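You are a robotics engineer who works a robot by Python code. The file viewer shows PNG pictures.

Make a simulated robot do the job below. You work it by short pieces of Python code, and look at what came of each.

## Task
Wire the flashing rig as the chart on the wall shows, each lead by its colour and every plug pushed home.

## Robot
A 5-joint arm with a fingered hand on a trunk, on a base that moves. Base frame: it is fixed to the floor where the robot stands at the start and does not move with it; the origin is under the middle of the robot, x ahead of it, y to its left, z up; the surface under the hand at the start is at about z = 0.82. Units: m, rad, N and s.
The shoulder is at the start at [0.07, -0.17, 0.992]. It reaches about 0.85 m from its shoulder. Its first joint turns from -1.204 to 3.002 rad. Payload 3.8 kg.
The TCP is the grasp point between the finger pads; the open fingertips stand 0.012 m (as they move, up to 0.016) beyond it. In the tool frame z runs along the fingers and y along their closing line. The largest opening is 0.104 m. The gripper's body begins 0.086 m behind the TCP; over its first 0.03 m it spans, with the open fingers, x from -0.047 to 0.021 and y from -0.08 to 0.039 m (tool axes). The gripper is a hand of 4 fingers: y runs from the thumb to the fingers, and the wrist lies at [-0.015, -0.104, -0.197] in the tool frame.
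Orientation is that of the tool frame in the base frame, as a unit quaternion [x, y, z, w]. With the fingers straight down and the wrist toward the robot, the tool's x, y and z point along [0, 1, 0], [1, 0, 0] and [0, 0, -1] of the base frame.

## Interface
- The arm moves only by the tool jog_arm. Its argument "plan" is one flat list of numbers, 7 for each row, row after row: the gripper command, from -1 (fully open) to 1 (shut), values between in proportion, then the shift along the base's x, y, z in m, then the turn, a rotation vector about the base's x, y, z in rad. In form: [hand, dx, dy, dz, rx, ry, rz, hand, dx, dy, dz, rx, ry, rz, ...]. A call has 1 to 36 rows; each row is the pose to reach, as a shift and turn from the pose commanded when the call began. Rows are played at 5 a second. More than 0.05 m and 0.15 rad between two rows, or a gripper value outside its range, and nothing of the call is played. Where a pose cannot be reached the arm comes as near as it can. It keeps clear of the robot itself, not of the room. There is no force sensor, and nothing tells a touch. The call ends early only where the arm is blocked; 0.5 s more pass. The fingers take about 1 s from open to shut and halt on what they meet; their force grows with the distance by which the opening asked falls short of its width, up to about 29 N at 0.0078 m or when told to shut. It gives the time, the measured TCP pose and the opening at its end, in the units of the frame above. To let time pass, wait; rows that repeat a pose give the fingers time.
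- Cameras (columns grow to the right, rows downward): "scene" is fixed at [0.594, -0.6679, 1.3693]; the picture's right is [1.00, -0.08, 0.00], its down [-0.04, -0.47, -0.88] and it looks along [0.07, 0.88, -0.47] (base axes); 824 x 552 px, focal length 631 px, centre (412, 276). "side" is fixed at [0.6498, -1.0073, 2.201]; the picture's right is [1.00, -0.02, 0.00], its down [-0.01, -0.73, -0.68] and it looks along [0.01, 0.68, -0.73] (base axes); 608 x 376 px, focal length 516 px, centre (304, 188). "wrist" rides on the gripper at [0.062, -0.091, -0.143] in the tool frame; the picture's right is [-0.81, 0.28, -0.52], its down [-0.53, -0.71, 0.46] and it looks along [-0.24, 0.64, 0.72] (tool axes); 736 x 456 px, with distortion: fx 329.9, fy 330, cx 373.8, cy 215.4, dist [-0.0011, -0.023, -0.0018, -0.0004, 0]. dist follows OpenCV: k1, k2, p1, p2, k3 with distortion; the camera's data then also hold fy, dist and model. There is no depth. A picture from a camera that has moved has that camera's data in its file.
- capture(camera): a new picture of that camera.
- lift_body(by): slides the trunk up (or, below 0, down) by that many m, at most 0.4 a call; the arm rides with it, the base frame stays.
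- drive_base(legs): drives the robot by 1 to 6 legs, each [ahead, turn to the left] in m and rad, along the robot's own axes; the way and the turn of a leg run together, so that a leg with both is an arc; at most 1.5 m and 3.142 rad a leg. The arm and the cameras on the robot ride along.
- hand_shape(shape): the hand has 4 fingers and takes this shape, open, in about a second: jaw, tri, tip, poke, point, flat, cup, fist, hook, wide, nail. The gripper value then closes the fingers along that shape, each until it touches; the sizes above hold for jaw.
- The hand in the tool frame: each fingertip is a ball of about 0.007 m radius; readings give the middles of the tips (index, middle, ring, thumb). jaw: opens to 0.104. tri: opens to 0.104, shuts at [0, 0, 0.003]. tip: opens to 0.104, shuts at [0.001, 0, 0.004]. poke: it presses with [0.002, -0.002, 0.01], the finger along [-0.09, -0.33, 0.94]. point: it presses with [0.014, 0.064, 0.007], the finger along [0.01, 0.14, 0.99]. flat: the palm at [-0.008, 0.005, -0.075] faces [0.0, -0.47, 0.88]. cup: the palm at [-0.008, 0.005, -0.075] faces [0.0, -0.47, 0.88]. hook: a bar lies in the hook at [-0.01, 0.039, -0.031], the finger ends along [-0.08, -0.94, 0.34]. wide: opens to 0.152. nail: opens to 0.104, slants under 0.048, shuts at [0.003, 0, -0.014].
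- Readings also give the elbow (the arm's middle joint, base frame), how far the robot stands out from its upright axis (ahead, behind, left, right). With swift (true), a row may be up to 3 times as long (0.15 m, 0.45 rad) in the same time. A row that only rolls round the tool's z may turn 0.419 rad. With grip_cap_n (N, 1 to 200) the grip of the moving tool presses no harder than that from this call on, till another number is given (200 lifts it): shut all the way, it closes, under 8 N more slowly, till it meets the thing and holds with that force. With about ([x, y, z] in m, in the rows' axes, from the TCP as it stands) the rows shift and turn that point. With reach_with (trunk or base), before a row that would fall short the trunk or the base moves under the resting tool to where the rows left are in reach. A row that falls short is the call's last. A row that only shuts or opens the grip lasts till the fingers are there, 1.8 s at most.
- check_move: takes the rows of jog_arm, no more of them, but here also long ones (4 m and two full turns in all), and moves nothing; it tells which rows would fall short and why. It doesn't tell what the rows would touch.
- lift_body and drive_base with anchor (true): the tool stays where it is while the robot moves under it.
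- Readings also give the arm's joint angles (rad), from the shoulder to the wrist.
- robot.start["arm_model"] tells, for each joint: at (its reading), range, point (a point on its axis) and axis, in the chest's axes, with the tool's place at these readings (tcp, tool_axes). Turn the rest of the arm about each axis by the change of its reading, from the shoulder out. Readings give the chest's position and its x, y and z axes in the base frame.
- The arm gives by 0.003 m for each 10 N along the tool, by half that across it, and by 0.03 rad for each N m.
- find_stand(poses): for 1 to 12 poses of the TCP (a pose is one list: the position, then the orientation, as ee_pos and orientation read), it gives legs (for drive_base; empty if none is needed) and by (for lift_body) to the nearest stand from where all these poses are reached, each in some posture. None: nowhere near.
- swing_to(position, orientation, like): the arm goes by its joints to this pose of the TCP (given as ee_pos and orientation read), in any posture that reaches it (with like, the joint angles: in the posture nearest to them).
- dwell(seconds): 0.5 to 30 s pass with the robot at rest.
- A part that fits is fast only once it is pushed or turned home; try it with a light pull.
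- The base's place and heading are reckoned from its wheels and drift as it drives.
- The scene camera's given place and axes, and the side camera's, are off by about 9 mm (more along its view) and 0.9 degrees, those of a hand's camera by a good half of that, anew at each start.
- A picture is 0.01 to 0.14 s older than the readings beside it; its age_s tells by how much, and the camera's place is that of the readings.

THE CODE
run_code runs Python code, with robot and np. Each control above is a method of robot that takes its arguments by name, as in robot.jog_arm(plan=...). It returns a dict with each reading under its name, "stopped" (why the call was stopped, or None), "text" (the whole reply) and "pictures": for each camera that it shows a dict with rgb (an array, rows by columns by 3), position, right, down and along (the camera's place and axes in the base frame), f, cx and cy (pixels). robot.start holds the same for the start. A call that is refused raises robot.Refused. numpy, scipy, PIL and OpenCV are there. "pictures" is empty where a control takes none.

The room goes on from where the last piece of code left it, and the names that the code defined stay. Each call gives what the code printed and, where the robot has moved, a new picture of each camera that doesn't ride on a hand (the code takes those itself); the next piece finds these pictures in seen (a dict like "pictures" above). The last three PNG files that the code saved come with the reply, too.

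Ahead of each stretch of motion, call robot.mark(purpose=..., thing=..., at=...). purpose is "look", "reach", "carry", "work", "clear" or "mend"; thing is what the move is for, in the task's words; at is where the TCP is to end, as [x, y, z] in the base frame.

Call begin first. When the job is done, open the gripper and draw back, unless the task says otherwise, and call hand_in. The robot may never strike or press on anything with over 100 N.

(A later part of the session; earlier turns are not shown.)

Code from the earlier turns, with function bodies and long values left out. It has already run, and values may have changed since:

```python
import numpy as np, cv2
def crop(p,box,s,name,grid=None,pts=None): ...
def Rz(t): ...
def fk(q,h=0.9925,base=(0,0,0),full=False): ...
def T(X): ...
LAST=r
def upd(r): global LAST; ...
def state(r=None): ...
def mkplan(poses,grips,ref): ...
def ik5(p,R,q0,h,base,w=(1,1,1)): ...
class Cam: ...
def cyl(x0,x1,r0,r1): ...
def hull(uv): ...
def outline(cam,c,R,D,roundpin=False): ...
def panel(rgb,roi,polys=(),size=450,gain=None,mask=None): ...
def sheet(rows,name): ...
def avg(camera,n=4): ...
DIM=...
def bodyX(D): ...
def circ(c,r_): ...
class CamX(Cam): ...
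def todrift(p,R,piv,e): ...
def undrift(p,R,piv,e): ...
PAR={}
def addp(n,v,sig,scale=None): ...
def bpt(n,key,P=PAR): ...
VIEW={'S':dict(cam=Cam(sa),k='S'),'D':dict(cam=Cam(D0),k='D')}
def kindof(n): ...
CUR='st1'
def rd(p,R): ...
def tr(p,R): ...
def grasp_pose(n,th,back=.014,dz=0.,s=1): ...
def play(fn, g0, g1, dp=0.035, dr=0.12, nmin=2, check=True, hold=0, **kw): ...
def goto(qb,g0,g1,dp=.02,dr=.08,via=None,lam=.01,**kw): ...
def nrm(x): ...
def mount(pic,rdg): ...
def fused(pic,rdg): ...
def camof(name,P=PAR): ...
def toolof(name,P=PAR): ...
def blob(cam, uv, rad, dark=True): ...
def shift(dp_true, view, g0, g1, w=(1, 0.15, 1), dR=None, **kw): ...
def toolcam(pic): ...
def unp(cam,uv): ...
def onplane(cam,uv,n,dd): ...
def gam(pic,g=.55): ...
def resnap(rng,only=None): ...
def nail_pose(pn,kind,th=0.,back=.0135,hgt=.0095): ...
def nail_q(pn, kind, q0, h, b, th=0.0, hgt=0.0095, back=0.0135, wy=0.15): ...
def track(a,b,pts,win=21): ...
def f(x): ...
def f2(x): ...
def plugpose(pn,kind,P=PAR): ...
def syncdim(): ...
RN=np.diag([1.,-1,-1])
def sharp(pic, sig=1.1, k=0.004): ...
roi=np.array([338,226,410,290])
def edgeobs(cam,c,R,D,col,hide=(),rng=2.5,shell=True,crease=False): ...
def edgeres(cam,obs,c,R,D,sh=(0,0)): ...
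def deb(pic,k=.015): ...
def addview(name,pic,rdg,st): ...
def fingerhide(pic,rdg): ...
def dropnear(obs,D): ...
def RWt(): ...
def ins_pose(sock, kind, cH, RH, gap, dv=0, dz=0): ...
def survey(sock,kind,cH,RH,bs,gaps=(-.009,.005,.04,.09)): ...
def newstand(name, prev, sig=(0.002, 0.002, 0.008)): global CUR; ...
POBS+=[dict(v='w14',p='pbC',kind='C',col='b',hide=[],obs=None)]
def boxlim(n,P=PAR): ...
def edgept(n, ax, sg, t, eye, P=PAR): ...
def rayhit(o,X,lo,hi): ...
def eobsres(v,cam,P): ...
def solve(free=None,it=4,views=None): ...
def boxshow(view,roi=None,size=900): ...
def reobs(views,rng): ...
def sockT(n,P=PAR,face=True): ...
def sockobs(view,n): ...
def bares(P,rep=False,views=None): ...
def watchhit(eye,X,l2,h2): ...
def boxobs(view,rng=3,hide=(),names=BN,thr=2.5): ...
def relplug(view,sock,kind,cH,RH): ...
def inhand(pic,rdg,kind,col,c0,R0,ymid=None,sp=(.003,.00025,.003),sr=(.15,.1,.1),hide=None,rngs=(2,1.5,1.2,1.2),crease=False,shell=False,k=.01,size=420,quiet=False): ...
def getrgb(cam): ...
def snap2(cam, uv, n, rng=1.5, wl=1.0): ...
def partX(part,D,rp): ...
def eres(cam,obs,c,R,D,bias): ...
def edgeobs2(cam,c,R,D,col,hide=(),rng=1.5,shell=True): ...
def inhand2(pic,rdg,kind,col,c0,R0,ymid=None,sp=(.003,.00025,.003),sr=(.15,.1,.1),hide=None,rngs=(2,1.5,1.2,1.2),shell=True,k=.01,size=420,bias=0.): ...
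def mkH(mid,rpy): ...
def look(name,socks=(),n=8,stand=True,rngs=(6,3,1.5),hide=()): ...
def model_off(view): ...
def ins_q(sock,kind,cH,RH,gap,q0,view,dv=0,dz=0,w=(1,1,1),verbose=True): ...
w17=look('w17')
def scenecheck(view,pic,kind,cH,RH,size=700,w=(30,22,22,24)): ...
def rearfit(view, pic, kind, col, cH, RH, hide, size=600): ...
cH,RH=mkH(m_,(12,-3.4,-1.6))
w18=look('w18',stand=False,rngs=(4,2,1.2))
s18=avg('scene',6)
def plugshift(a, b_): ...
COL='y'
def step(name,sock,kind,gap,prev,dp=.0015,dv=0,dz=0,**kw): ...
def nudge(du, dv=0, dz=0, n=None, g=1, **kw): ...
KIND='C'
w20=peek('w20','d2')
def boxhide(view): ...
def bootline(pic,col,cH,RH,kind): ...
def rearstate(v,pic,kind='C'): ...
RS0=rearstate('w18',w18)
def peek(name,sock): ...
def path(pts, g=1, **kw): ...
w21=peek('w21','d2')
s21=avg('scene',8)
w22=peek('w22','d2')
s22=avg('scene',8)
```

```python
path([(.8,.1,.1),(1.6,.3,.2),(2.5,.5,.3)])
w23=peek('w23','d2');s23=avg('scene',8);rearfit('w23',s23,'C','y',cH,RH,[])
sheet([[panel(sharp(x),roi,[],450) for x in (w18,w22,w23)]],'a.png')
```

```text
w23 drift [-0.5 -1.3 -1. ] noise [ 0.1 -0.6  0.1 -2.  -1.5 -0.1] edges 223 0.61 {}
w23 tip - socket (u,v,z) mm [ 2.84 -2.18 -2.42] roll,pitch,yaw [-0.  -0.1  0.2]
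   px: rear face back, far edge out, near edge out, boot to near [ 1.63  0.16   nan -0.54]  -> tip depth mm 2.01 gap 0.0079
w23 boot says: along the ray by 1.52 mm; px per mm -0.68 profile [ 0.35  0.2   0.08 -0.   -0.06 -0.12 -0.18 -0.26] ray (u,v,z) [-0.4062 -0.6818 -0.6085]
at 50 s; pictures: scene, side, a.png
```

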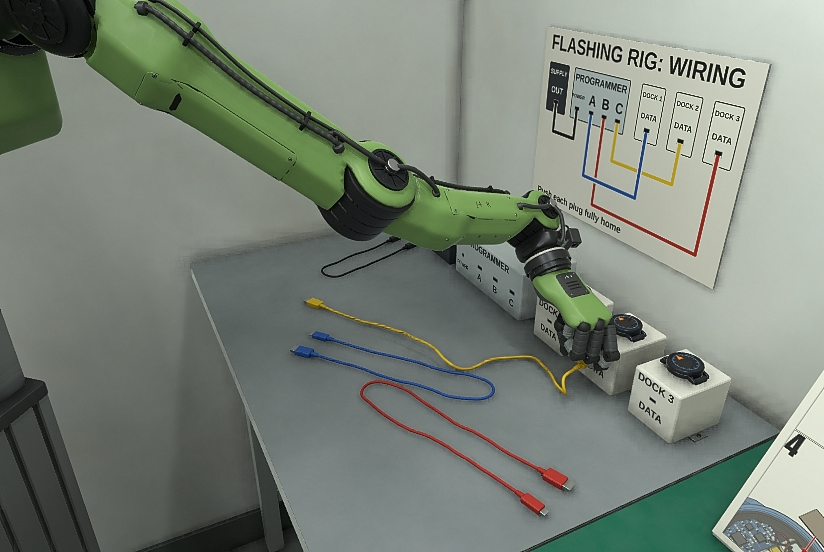

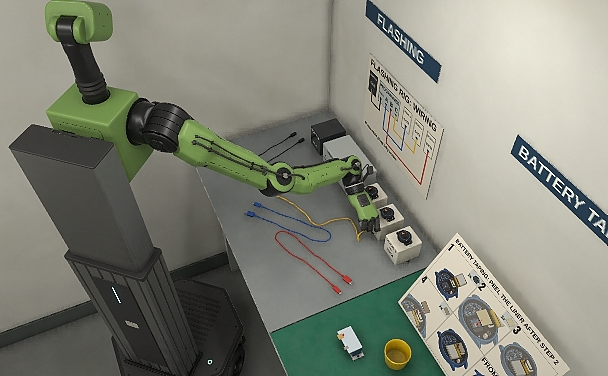

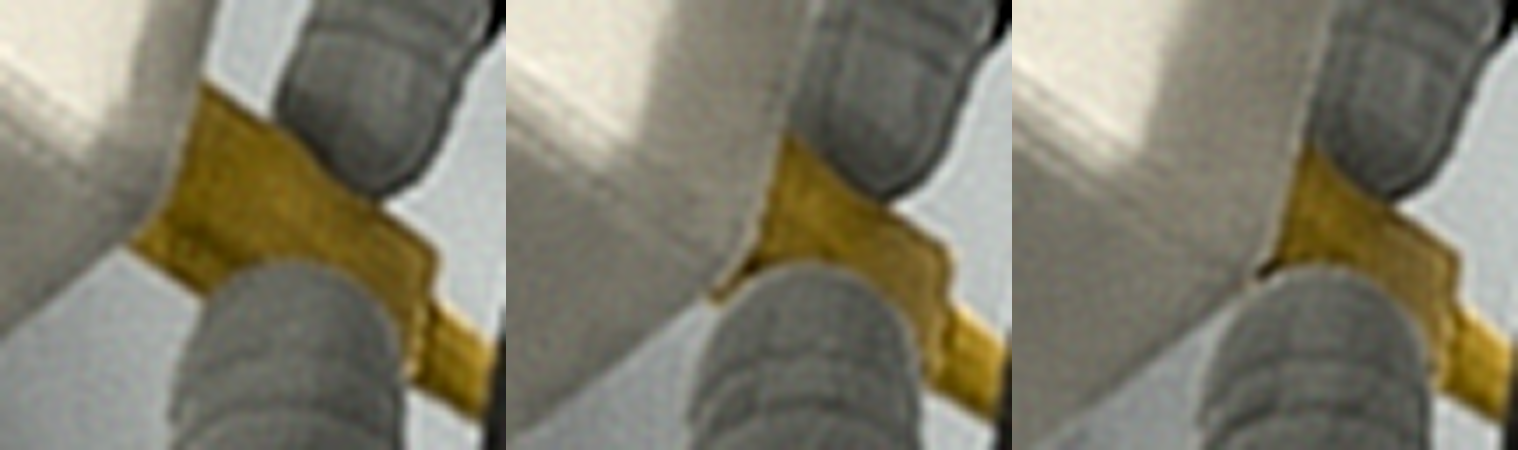

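```python
path([(0,.45,.4),(0,.9,.8),(0,1.35,1.15),(0,1.8,1.5)])
w24=peek('w24','d2');s24=avg('scene',8);rearfit('w24',s24,'C','y',cH,RH,[])
sheet([[panel(sharp(x),roi,[],450) for x in (w18,w23,w24)]],'a.png')
```

```text
w24 drift [-0.5 -1.3 -1. ] noise [ 0.5 -0.1  0.2 -1.2 -1.3  0. ] edges 227 0.64 {}
w24 tip - socket (u,v,z) mm [ 3.05 -0.7  -1.15] roll,pitch,yaw [ 0.1 -0.   0.2]
   px: rear face back, far edge out, near edge out, boot to near [ 2.5   0.41   nan -0.83]  -> tip depth mm 1.78 gap 0.0079
w24 boot says: along the ray by 0.57 mm; px per mm -0.68 profile [ 0.2   0.1   0.02 -0.04 -0.07 -0.08 -0.08 -0.06] ray (u,v,z) [-0.407  -0.6804 -0.6094]
at 51 s; pictures: scene, side, a.png
```

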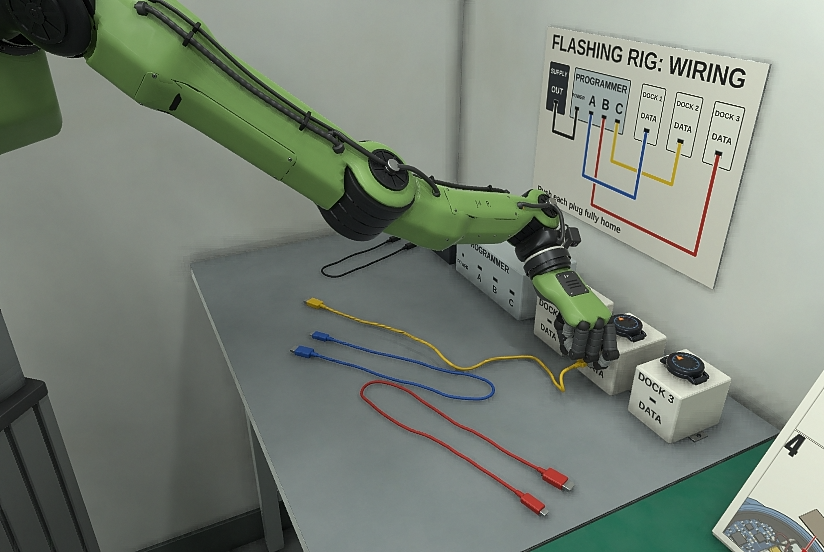

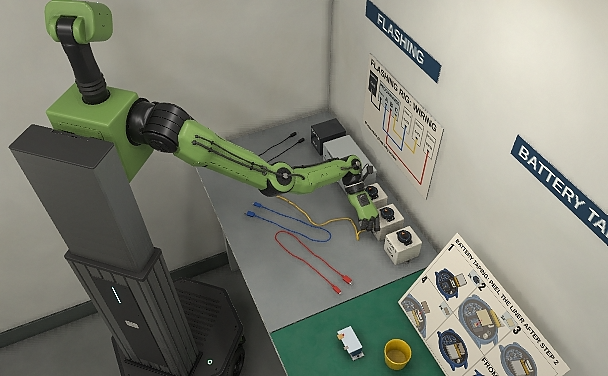

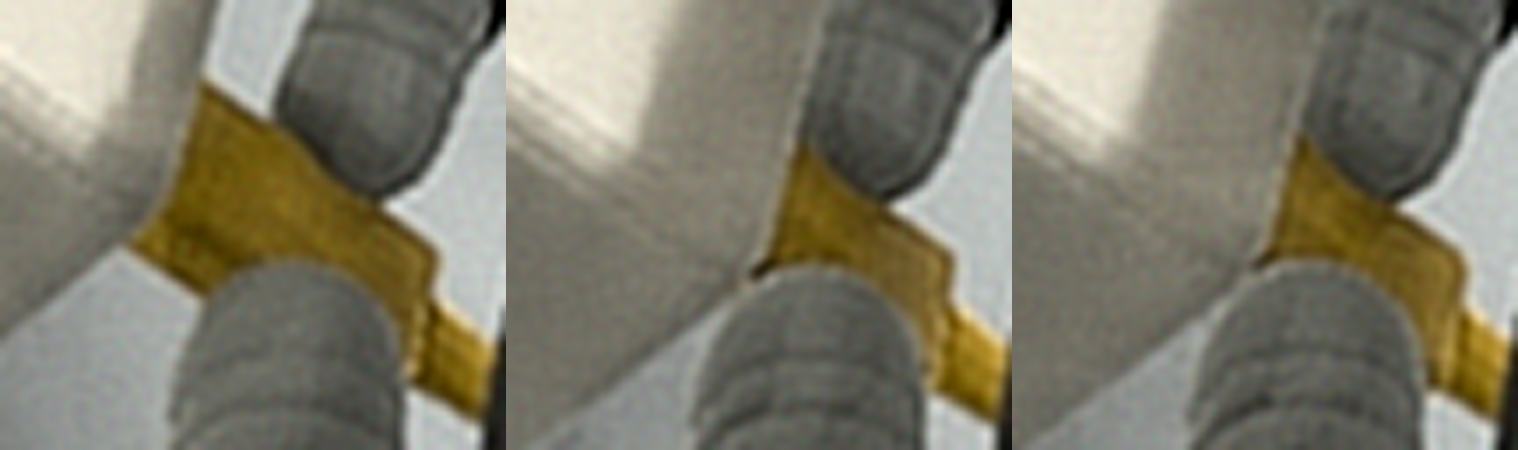

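```python
path([(0,0,0),(.8,.1,.15),(1.6,.2,.3),(2.5,.3,.4)],grip_cap_n=18)
w25=peek('w25','d2');s25=avg('scene',8);rearfit('w25',s25,'C','y',cH,RH,[]);print(LAST['fingertips'])
sheet([[panel(sharp(x),roi,[],450) for x in (w18,w24,w25)],scenecheck('w25',s25,'C',cH,RH,size=500,w=(26,12,14,20))],'a.png')
```

```text
w25 drift [-0.5 -1.3 -1. ] noise [-0.3  0.7 -0.1 -1.3 -1.3  1.7] edges 224 0.6 {}
w25 tip - socket (u,v,z) mm [ 3.93 -0.9  -0.26] roll,pitch,yaw [ 0.2 -0.1  0. ]
   px: rear face back, far edge out, near edge out, boot to near [ 3.58  0.89   nan -2.11]  -> tip depth mm 2.1 gap 0.0075
w25 boot says: along the ray by -0.07 mm; px per mm -0.68 profile [ 0.25  0.13  0.04 -0.02 -0.06 -0.1  -0.12 -0.12] ray (u,v,z) [-0.408  -0.6773 -0.6122]
[[0.0051, 0.0103, -0.0138], [-0.0083, -0.0012, -0.0581], [-0.0251, -0.0047, -0.0662], [0.0034, -0.012, -0.0151]]
at 52 s; pictures: scene, side, a.png
```

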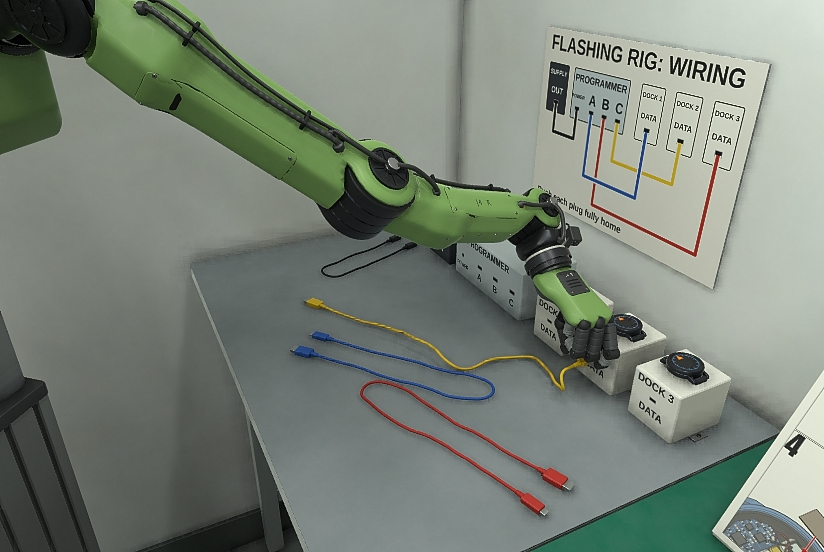

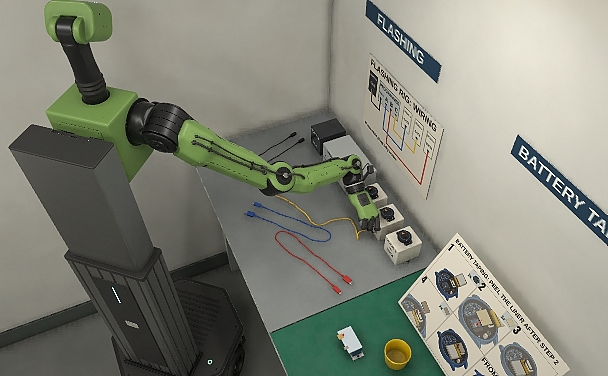

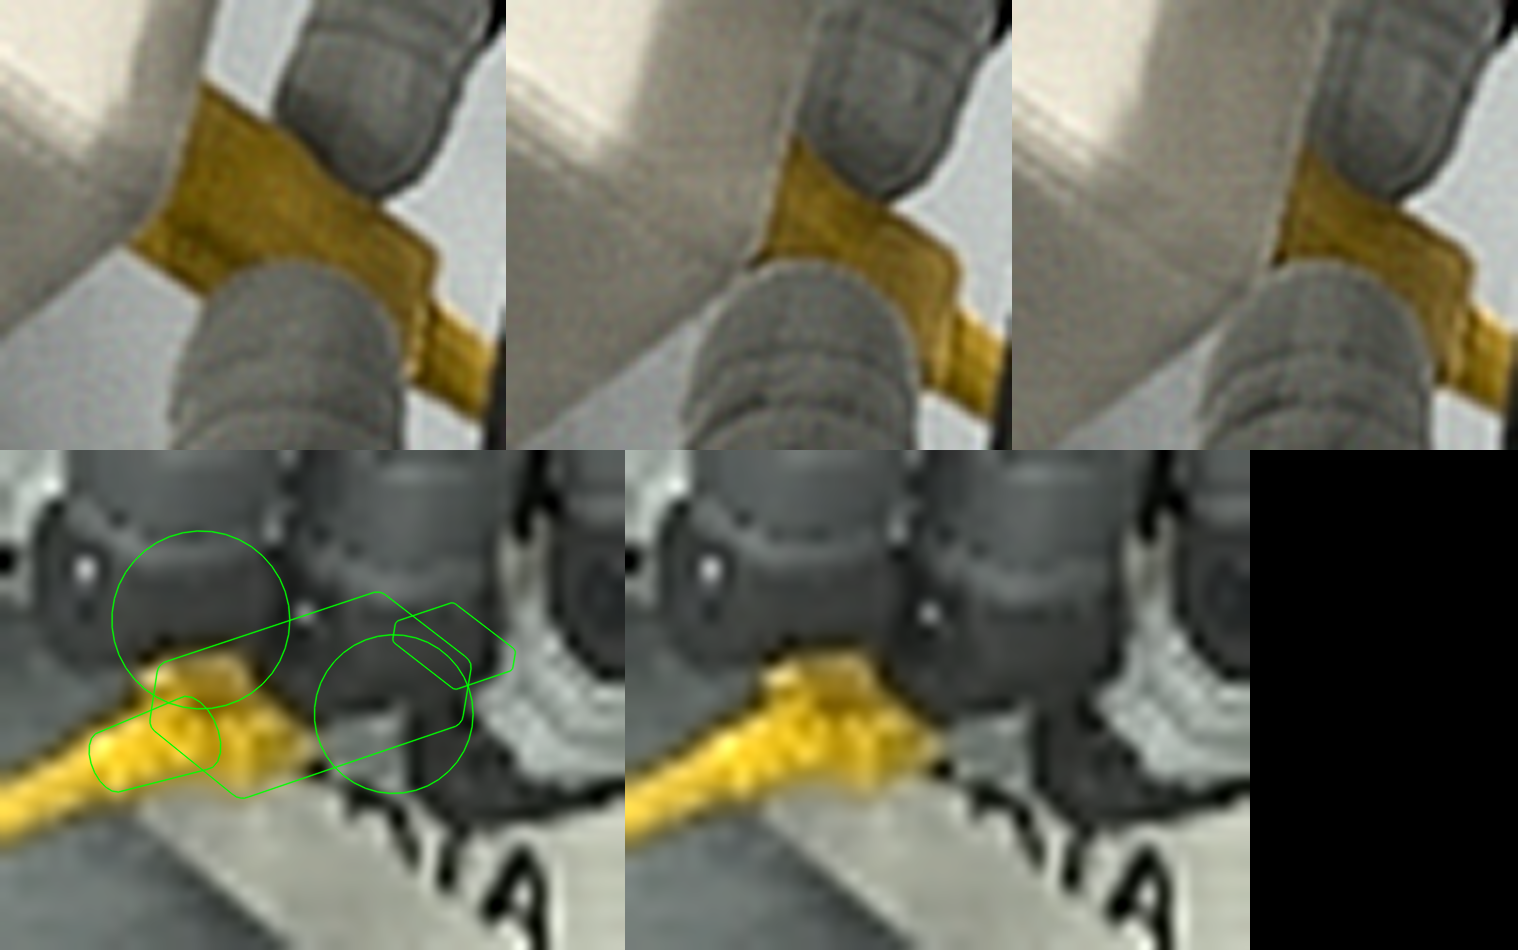

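```python
import inspect
w=avg('wrist',16); s=avg('scene',16)
from PIL import Image
Image.fromarray(w['rgb']).save('w.png')
sheet([[panel(w['rgb'],[300,190,450,320],[],700)],],'wz.png')
ps=scenecheck('w25',s,'C',cH,RH,600)
sheet([ps],'sz.png')
print(robot.start['text'][:3000])
```

```text
t: 0.0
ee_pos: [0.5808, -0.1442, 1.2654]
orientation: [0.707, 0.707, -0.001, -0.001]
finger_gap: 0.1037
shape: jaw
fingertips: [[0.0067, 0.0573, 0.0036], [-0.0108, 0.0588, 0.0041], [-0.0281, 0.0591, 0.0006], [-0.0004, -0.0581, 0.0016]]
joint angles: [2.241, -0.016, 0.0, 0.414, 0.0, -2.011, 0.016]
elbow: [0.3168, -0.1619, 1.2247]
trunk travel left (down, up): [-0.445, 0.495]
robot x, y, heading: [-0.0002, 0.0062, -0.002]
stands out: [0.657, 0.272, 0.309, 0.309]
chest position: [-0.0003, 0.0004, 0.9925]
chest axes: [[1.0, 0.0, -0.0001], [0.0, 1.0, 0.0001], [0.0001, -0.0001, 1.0]]
at 52 s; pictures: w.png, wz.png, sz.png
```

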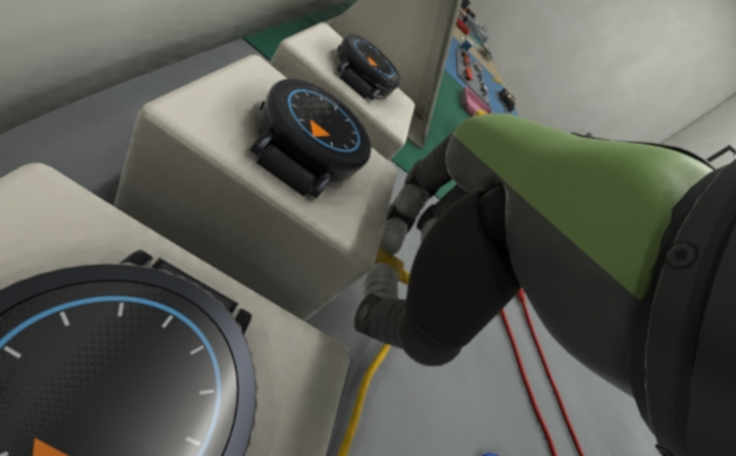

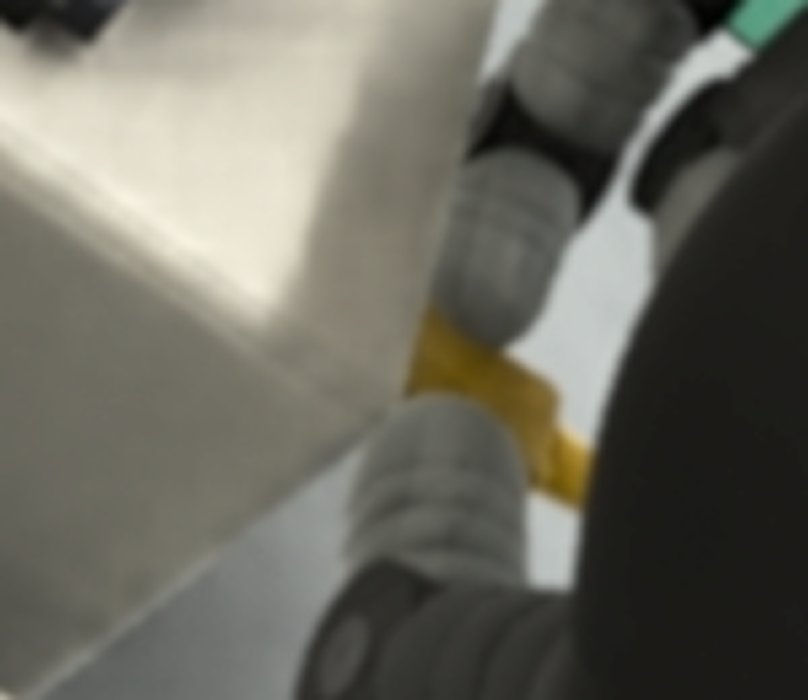

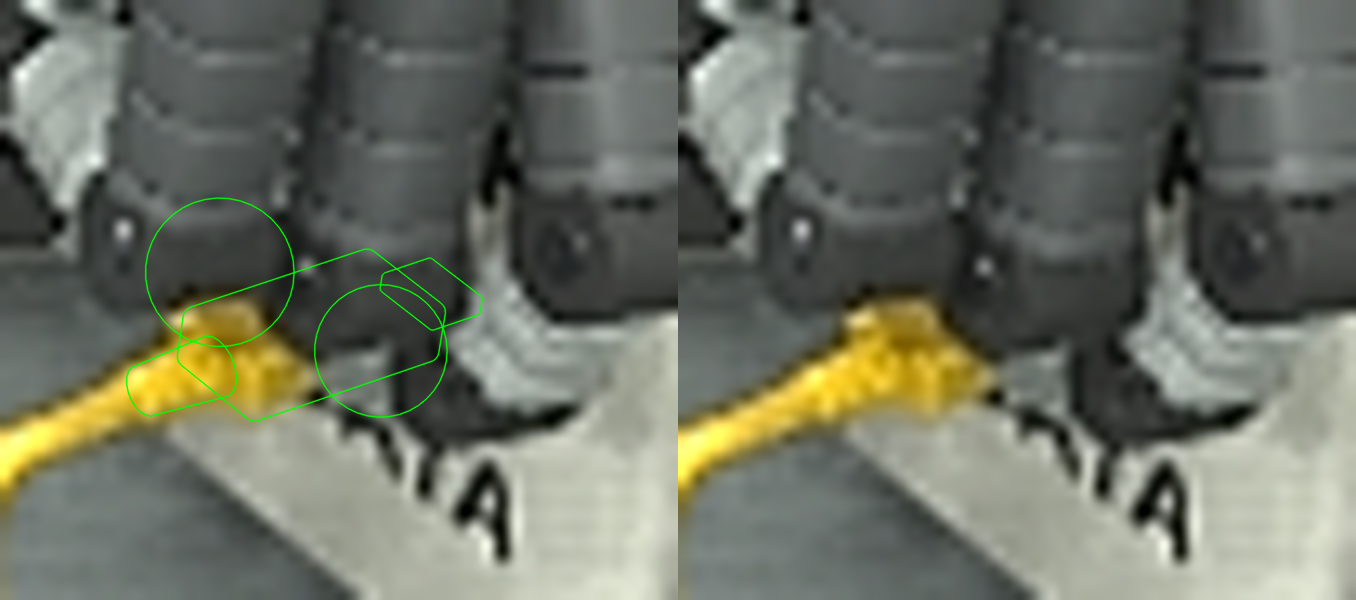

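```python
for v in VIEW:
    r_=VIEW[v].get('rd')
    if r_ and r_.get('shape')=='nail': print(v,r_['t'],r_['finger_gap'],r_['fingertips'][0],r_['fingertips'][3])
robot.mark(purpose='mend',thing='yellow small plug, stuck at the mouth of dock 2',at=[0.870,0.027,0.855])
path([(-1.5,0,0),(-3.0,0,0)])
w26=peek('w26','d2');print(LAST['fingertips'])
```

```text
w6 22.6 0.0978 [0.0, 0.0578, 0.003] [-0.0003, -0.0575, 0.0022]
w8 27.0 0.0244 [0.0018, 0.0185, -0.0147] [0.0022, -0.0196, -0.0147]
w9 28.7 0.0204 [0.0032, 0.0168, -0.014] [0.0022, -0.0184, -0.0157]
w14 35.4 0.0085 [0.0049, 0.0113, -0.0133] [0.0039, -0.0137, -0.0144]
w15 39.7 0.0082 [0.0051, 0.0103, -0.0138] [0.0039, -0.0137, -0.0144]
w16 40.8 0.0082 [0.0051, 0.0103, -0.0138] [0.0039, -0.0137, -0.0144]
w17 42.8 0.0082 [0.0051, 0.0103, -0.0138] [0.0039, -0.0137, -0.0144]
w13 32.9 0.0086 [0.0049, 0.0113, -0.0133] [0.0033, -0.0133, -0.0149]
w18 44.0 0.0082 [0.0051, 0.0103, -0.0138] [0.0039, -0.0137, -0.0144]
w19 45.7 0.0079 [0.0051, 0.0103, -0.0138] [0.0039, -0.0137, -0.0144]
w20 46.3 0.0079 [0.0051, 0.0103, -0.0138] [0.002, -0.0129, -0.0148]
w21 47.6 0.0079 [0.0051, 0.0103, -0.0138] [0.0038, -0.0127, -0.0154]
w22 48.5 0.0079 [0.0051, 0.0103, -0.0138] [0.0032, -0.013, -0.0149]
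w23 49.5 0.0079 [0.0051, 0.0103, -0.0138] [0.0032, -0.013, -0.0149]
w24 50.5 0.0079 [0.0051, 0.0103, -0.0138] [0.0046, -0.0129, -0.0153]
w25 51.5 0.0075 [0.0051, 0.0103, -0.0138] [0.0034, -0.012, -0.0151]
w26 drift [-0.5 -1.3 -1. ] noise [-0.7  1.  -0.6 -0.3 -0.  -1.4] edges 226 0.66 {}
w26 tip - socket (u,v,z) mm [ 4.1  -0.07 -0.14] roll,pitch,yaw [ 0.1 -0.2  0. ]
   px: rear face back, far edge out, near edge out, boot to near [ 4.43  1.39   nan -2.51]  -> tip depth mm 1.84 gap 0.0075
[[0.0051, 0.0103, -0.0138], [-0.0083, -0.0012, -0.0581], [-0.0251, -0.0047, -0.0662], [0.0039, -0.0123, -0.0157]]
at 52 s; pictures: scene, side
```

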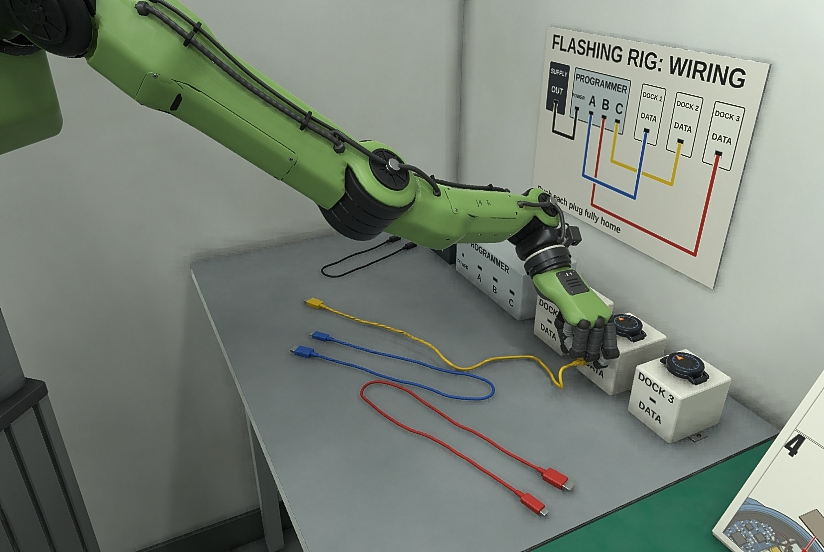

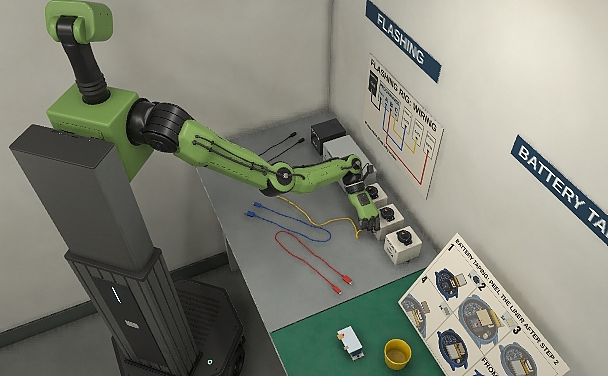

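```python
s26=avg('scene',16)
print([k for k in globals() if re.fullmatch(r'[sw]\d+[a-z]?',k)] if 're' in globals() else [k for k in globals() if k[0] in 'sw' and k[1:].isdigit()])
names=['w17','w18','w19','w20','w21','w22','w23','w24','w25','w26']
rows=[];row=[]
for n in names:
    cam=camof(n);pic=VIEW[n]['pic'];D=DIM['C']
    # the plug's outline if it lay on the socket's axis with its tip on the box face
    Q=RWt();c=Q@(sockT('d2')+[.00055-D[3],0,0])
    ol=outline(cam,c,Q,D,False)[:1]+[hull(cam(c+cyl(-D[0],-D[0]-.0095,.0033,.0027)@Q.T))]
    uv=cam(c-Q[:,0]*.022)[0];roi_=np.r_[uv-[24,22],uv+[24,22]].round().astype(int)
    im=panel(deb(pic)['rgb'],roi_,ol,300);cv2.putText(im,n,(5,20),0,.7,(255,0,0),2);row.append(im)
    if len(row)==5: rows.append(row);row=[]
sheet(rows,'hist.png')
```

```text
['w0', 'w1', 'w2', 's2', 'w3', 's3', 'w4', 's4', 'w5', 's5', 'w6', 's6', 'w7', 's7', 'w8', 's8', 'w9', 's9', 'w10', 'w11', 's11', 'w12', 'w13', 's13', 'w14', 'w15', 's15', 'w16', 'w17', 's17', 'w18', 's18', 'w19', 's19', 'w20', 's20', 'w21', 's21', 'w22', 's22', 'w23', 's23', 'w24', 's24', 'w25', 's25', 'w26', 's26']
at 52 s; pictures: hist.png
```

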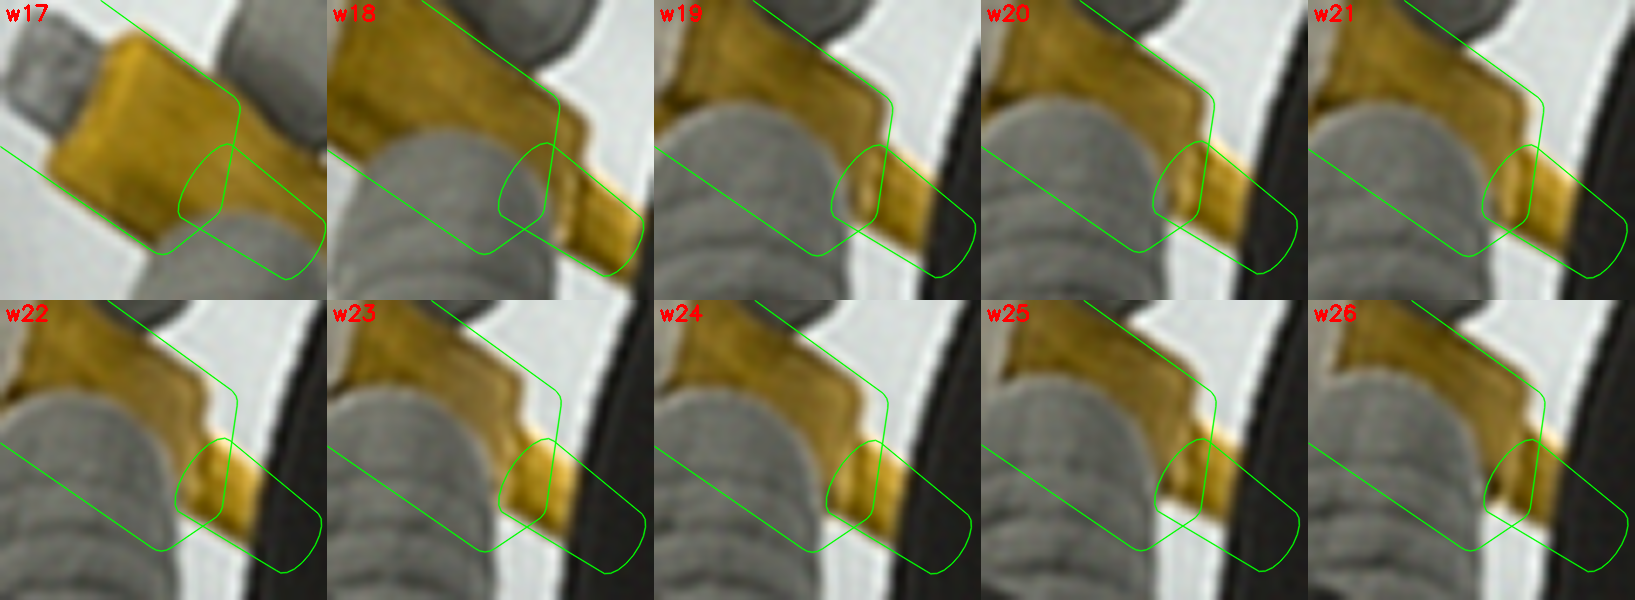

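```python
rows=[];row=[]
for n in names:
    pic=globals()['s'+n[1:]];cs=CamX(Cam(pic),PAR['S']);D=DIM['C']
    Q=RWt();c=Q@(sockT('d2')+[.00055-D[3],0,0])
    ol=outline(cs,c,Q,D,False)[:2]+[hull(cs(c+cyl(-D[0],-D[0]-.0095,.0033,.0027)@Q.T))]
    uv=cs(c-Q[:,0]*.016)[0];roi_=np.r_[uv-[20,15],uv+[16,15]].round().astype(int)
    im=panel(pic['rgb'],roi_,ol,270,gain=1.15);cv2.putText(im,n,(5,20),0,.7,(255,0,0),2);row.append(im)
    if len(row)==5: rows.append(row);row=[]
sheet(rows,'hist.png')
print(DIM)
```

```text
{'A': array([0.0255, 0.0167, 0.0085, 0.0095, 0.0121, 0.0042]), 'C': array([0.0256, 0.0128, 0.0074, 0.0069, 0.0085, 0.0025]), 'K': array([0.025 , 0.011 , 0.011 , 0.0095, 0.0055, 0.0055])}
at 52 s; pictures: hist.png
```

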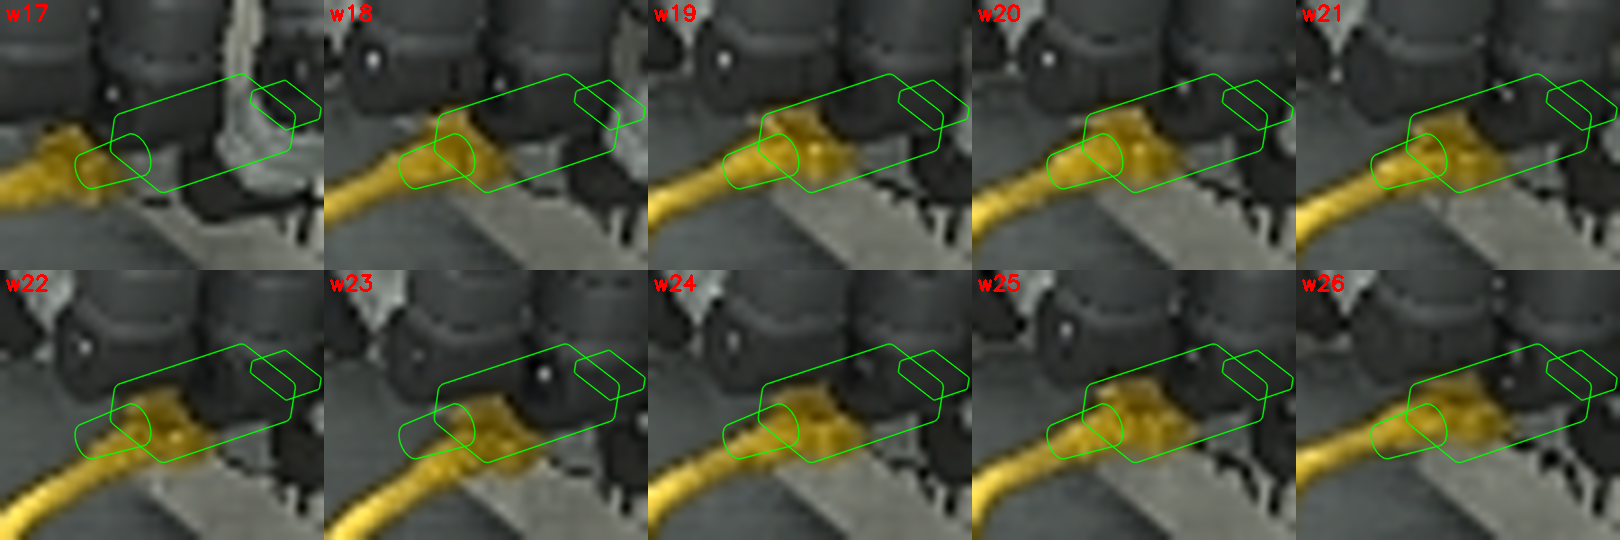

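```python
names=['w9','w13','w14','w15','w16','w17']
rows=[];row=[]
for n in names:
    pic=VIEW[n]['pic'] if 'pic' in VIEW[n] else globals()[n]
    im=panel(deb(pic)['rgb'],[338,222,412,292],[],520);cv2.putText(im,n,(5,20),0,.7,(255,0,0),2);row.append(im)
    if len(row)==3: rows.append(row);row=[]
sheet(rows,'hist.png')
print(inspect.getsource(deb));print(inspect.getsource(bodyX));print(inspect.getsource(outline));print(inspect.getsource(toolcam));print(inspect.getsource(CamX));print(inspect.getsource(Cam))
```

```text
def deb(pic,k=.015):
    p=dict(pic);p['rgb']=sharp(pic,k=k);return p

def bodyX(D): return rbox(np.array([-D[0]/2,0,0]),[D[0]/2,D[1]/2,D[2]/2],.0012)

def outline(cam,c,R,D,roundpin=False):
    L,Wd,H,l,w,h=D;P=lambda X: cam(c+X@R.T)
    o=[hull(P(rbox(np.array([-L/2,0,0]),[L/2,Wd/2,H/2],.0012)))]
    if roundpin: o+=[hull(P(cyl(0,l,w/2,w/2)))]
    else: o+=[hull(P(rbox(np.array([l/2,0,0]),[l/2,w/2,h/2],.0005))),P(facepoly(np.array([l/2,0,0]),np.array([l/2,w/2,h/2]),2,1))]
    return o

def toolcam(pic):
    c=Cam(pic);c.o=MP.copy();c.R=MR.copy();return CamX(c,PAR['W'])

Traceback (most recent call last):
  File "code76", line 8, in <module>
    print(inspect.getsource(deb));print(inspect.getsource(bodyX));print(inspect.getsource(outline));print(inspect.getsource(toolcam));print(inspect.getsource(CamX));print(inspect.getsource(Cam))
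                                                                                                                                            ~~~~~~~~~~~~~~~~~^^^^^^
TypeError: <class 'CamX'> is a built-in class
at 52 s; pictures: hist.png
```

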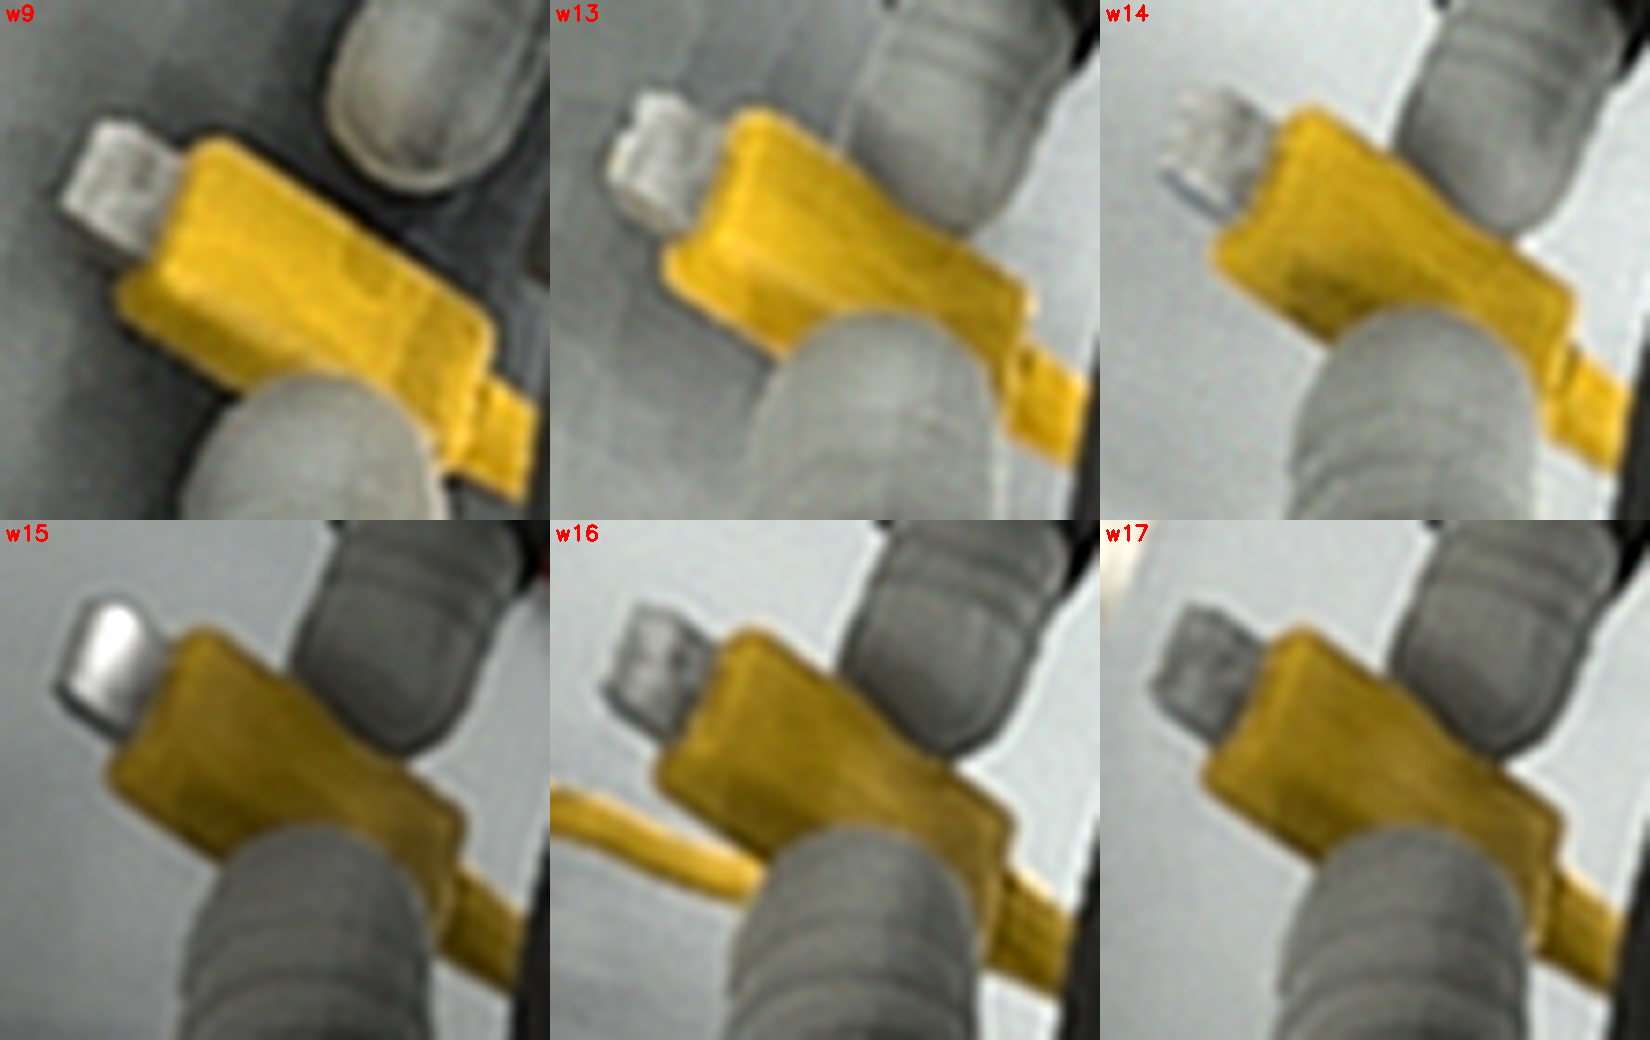

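```python
tc=toolcam(w17);print(vars(tc).keys(),tc.K,tc.o,tc.R,[m for m in dir(tc) if not m.startswith('__')])
print(RN,{k:PAR[k] for k in PAR if k[0] in 'pWSbd' })
print([ (o['v'],o['p']) for o in POBS])
import os;print(os.cpu_count())
```

```text
dict_keys(['K', 'd', 'rgb', 'ch', 'o', 'R']) [[329.9   0.  373.8]
 [  0.  330.  215.4]
 [  0.    0.    1. ]] [ 0.0608 -0.0931 -0.1427] [[-0.8121 -0.5295 -0.2453]
 [ 0.2742 -0.7173  0.6405]
 [-0.5151  0.4529  0.7277]] ['K', 'R', 'ch', 'd', 'o', 'rgb']
[[ 1.  0.  0.]
 [ 0. -1.  0.]
 [ 0.  0. -1.]] {'S': array([-0.0031, -0.0064,  0.0018,  0.0033, -0.0131, -0.0055]), 'W': array([ 0.0002,  0.0026, -0.0007, -0.0059, -0.0021,  0.0033]), 'prA': array([ 0.7986, -0.1474, -0.7987]), 'prC': array([ 0.7631, -0.1826, -0.9009]), 'pyA': array([0.4732, 0.2973, 2.353 ]), 'pyC': array([0.5071, 0.3311, 2.3601]), 'pbA': array([0.466 , 0.1443, 2.678 ]), 'pbC': array([0.4889, 0.1867, 2.6387]), 'pk1': array([0.6421, 0.5549, 0.6192]), 'pk2': array([0.6744, 0.5191, 0.5502]), 'pyC2': array([0.5065, 0.3321, 2.4464]), 'pyA2': array([0.4712, 0.2955, 2.3573]), 'dimA': array([0.0255, 0.0167, 0.0085, 0.0095, 0.0121, 0.0042]), 'dimC': array([0.0256, 0.0128, 0.0074, 0.0069, 0.0085, 0.0025]), 'dimK': array([0.025 , 0.011 , 0.011 , 0.0095, 0.0055, 0.0055]), 'bias': array([-0.309 , -0.3032])}
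[('S', 'pyA'), ('S', 'pyC'), ('S', 'pbA'), ('S', 'pbC'), ('S', 'prA'), ('S', 'prC'), ('w2', 'pyA'), ('w2', 'pyC'), ('w1', 'prA'), ('w1', 'prC'), ('w0', 'prA'), ('w0', 'prC'), ('w3', 'pyC'), ('w3', 'pyA'), ('w4', 'pyC'), ('w4', 'pyA'), ('w6', 'pyC2'), ('S6', 'pyC2'), ('w8', 'pyC2'), ('w8', 'pyA'), ('w9', 'pyC2'), ('w9', 'pyA2'), ('w14', 'pbC')]
2
at 52 s; pictures: none, as the robot has not moved
```

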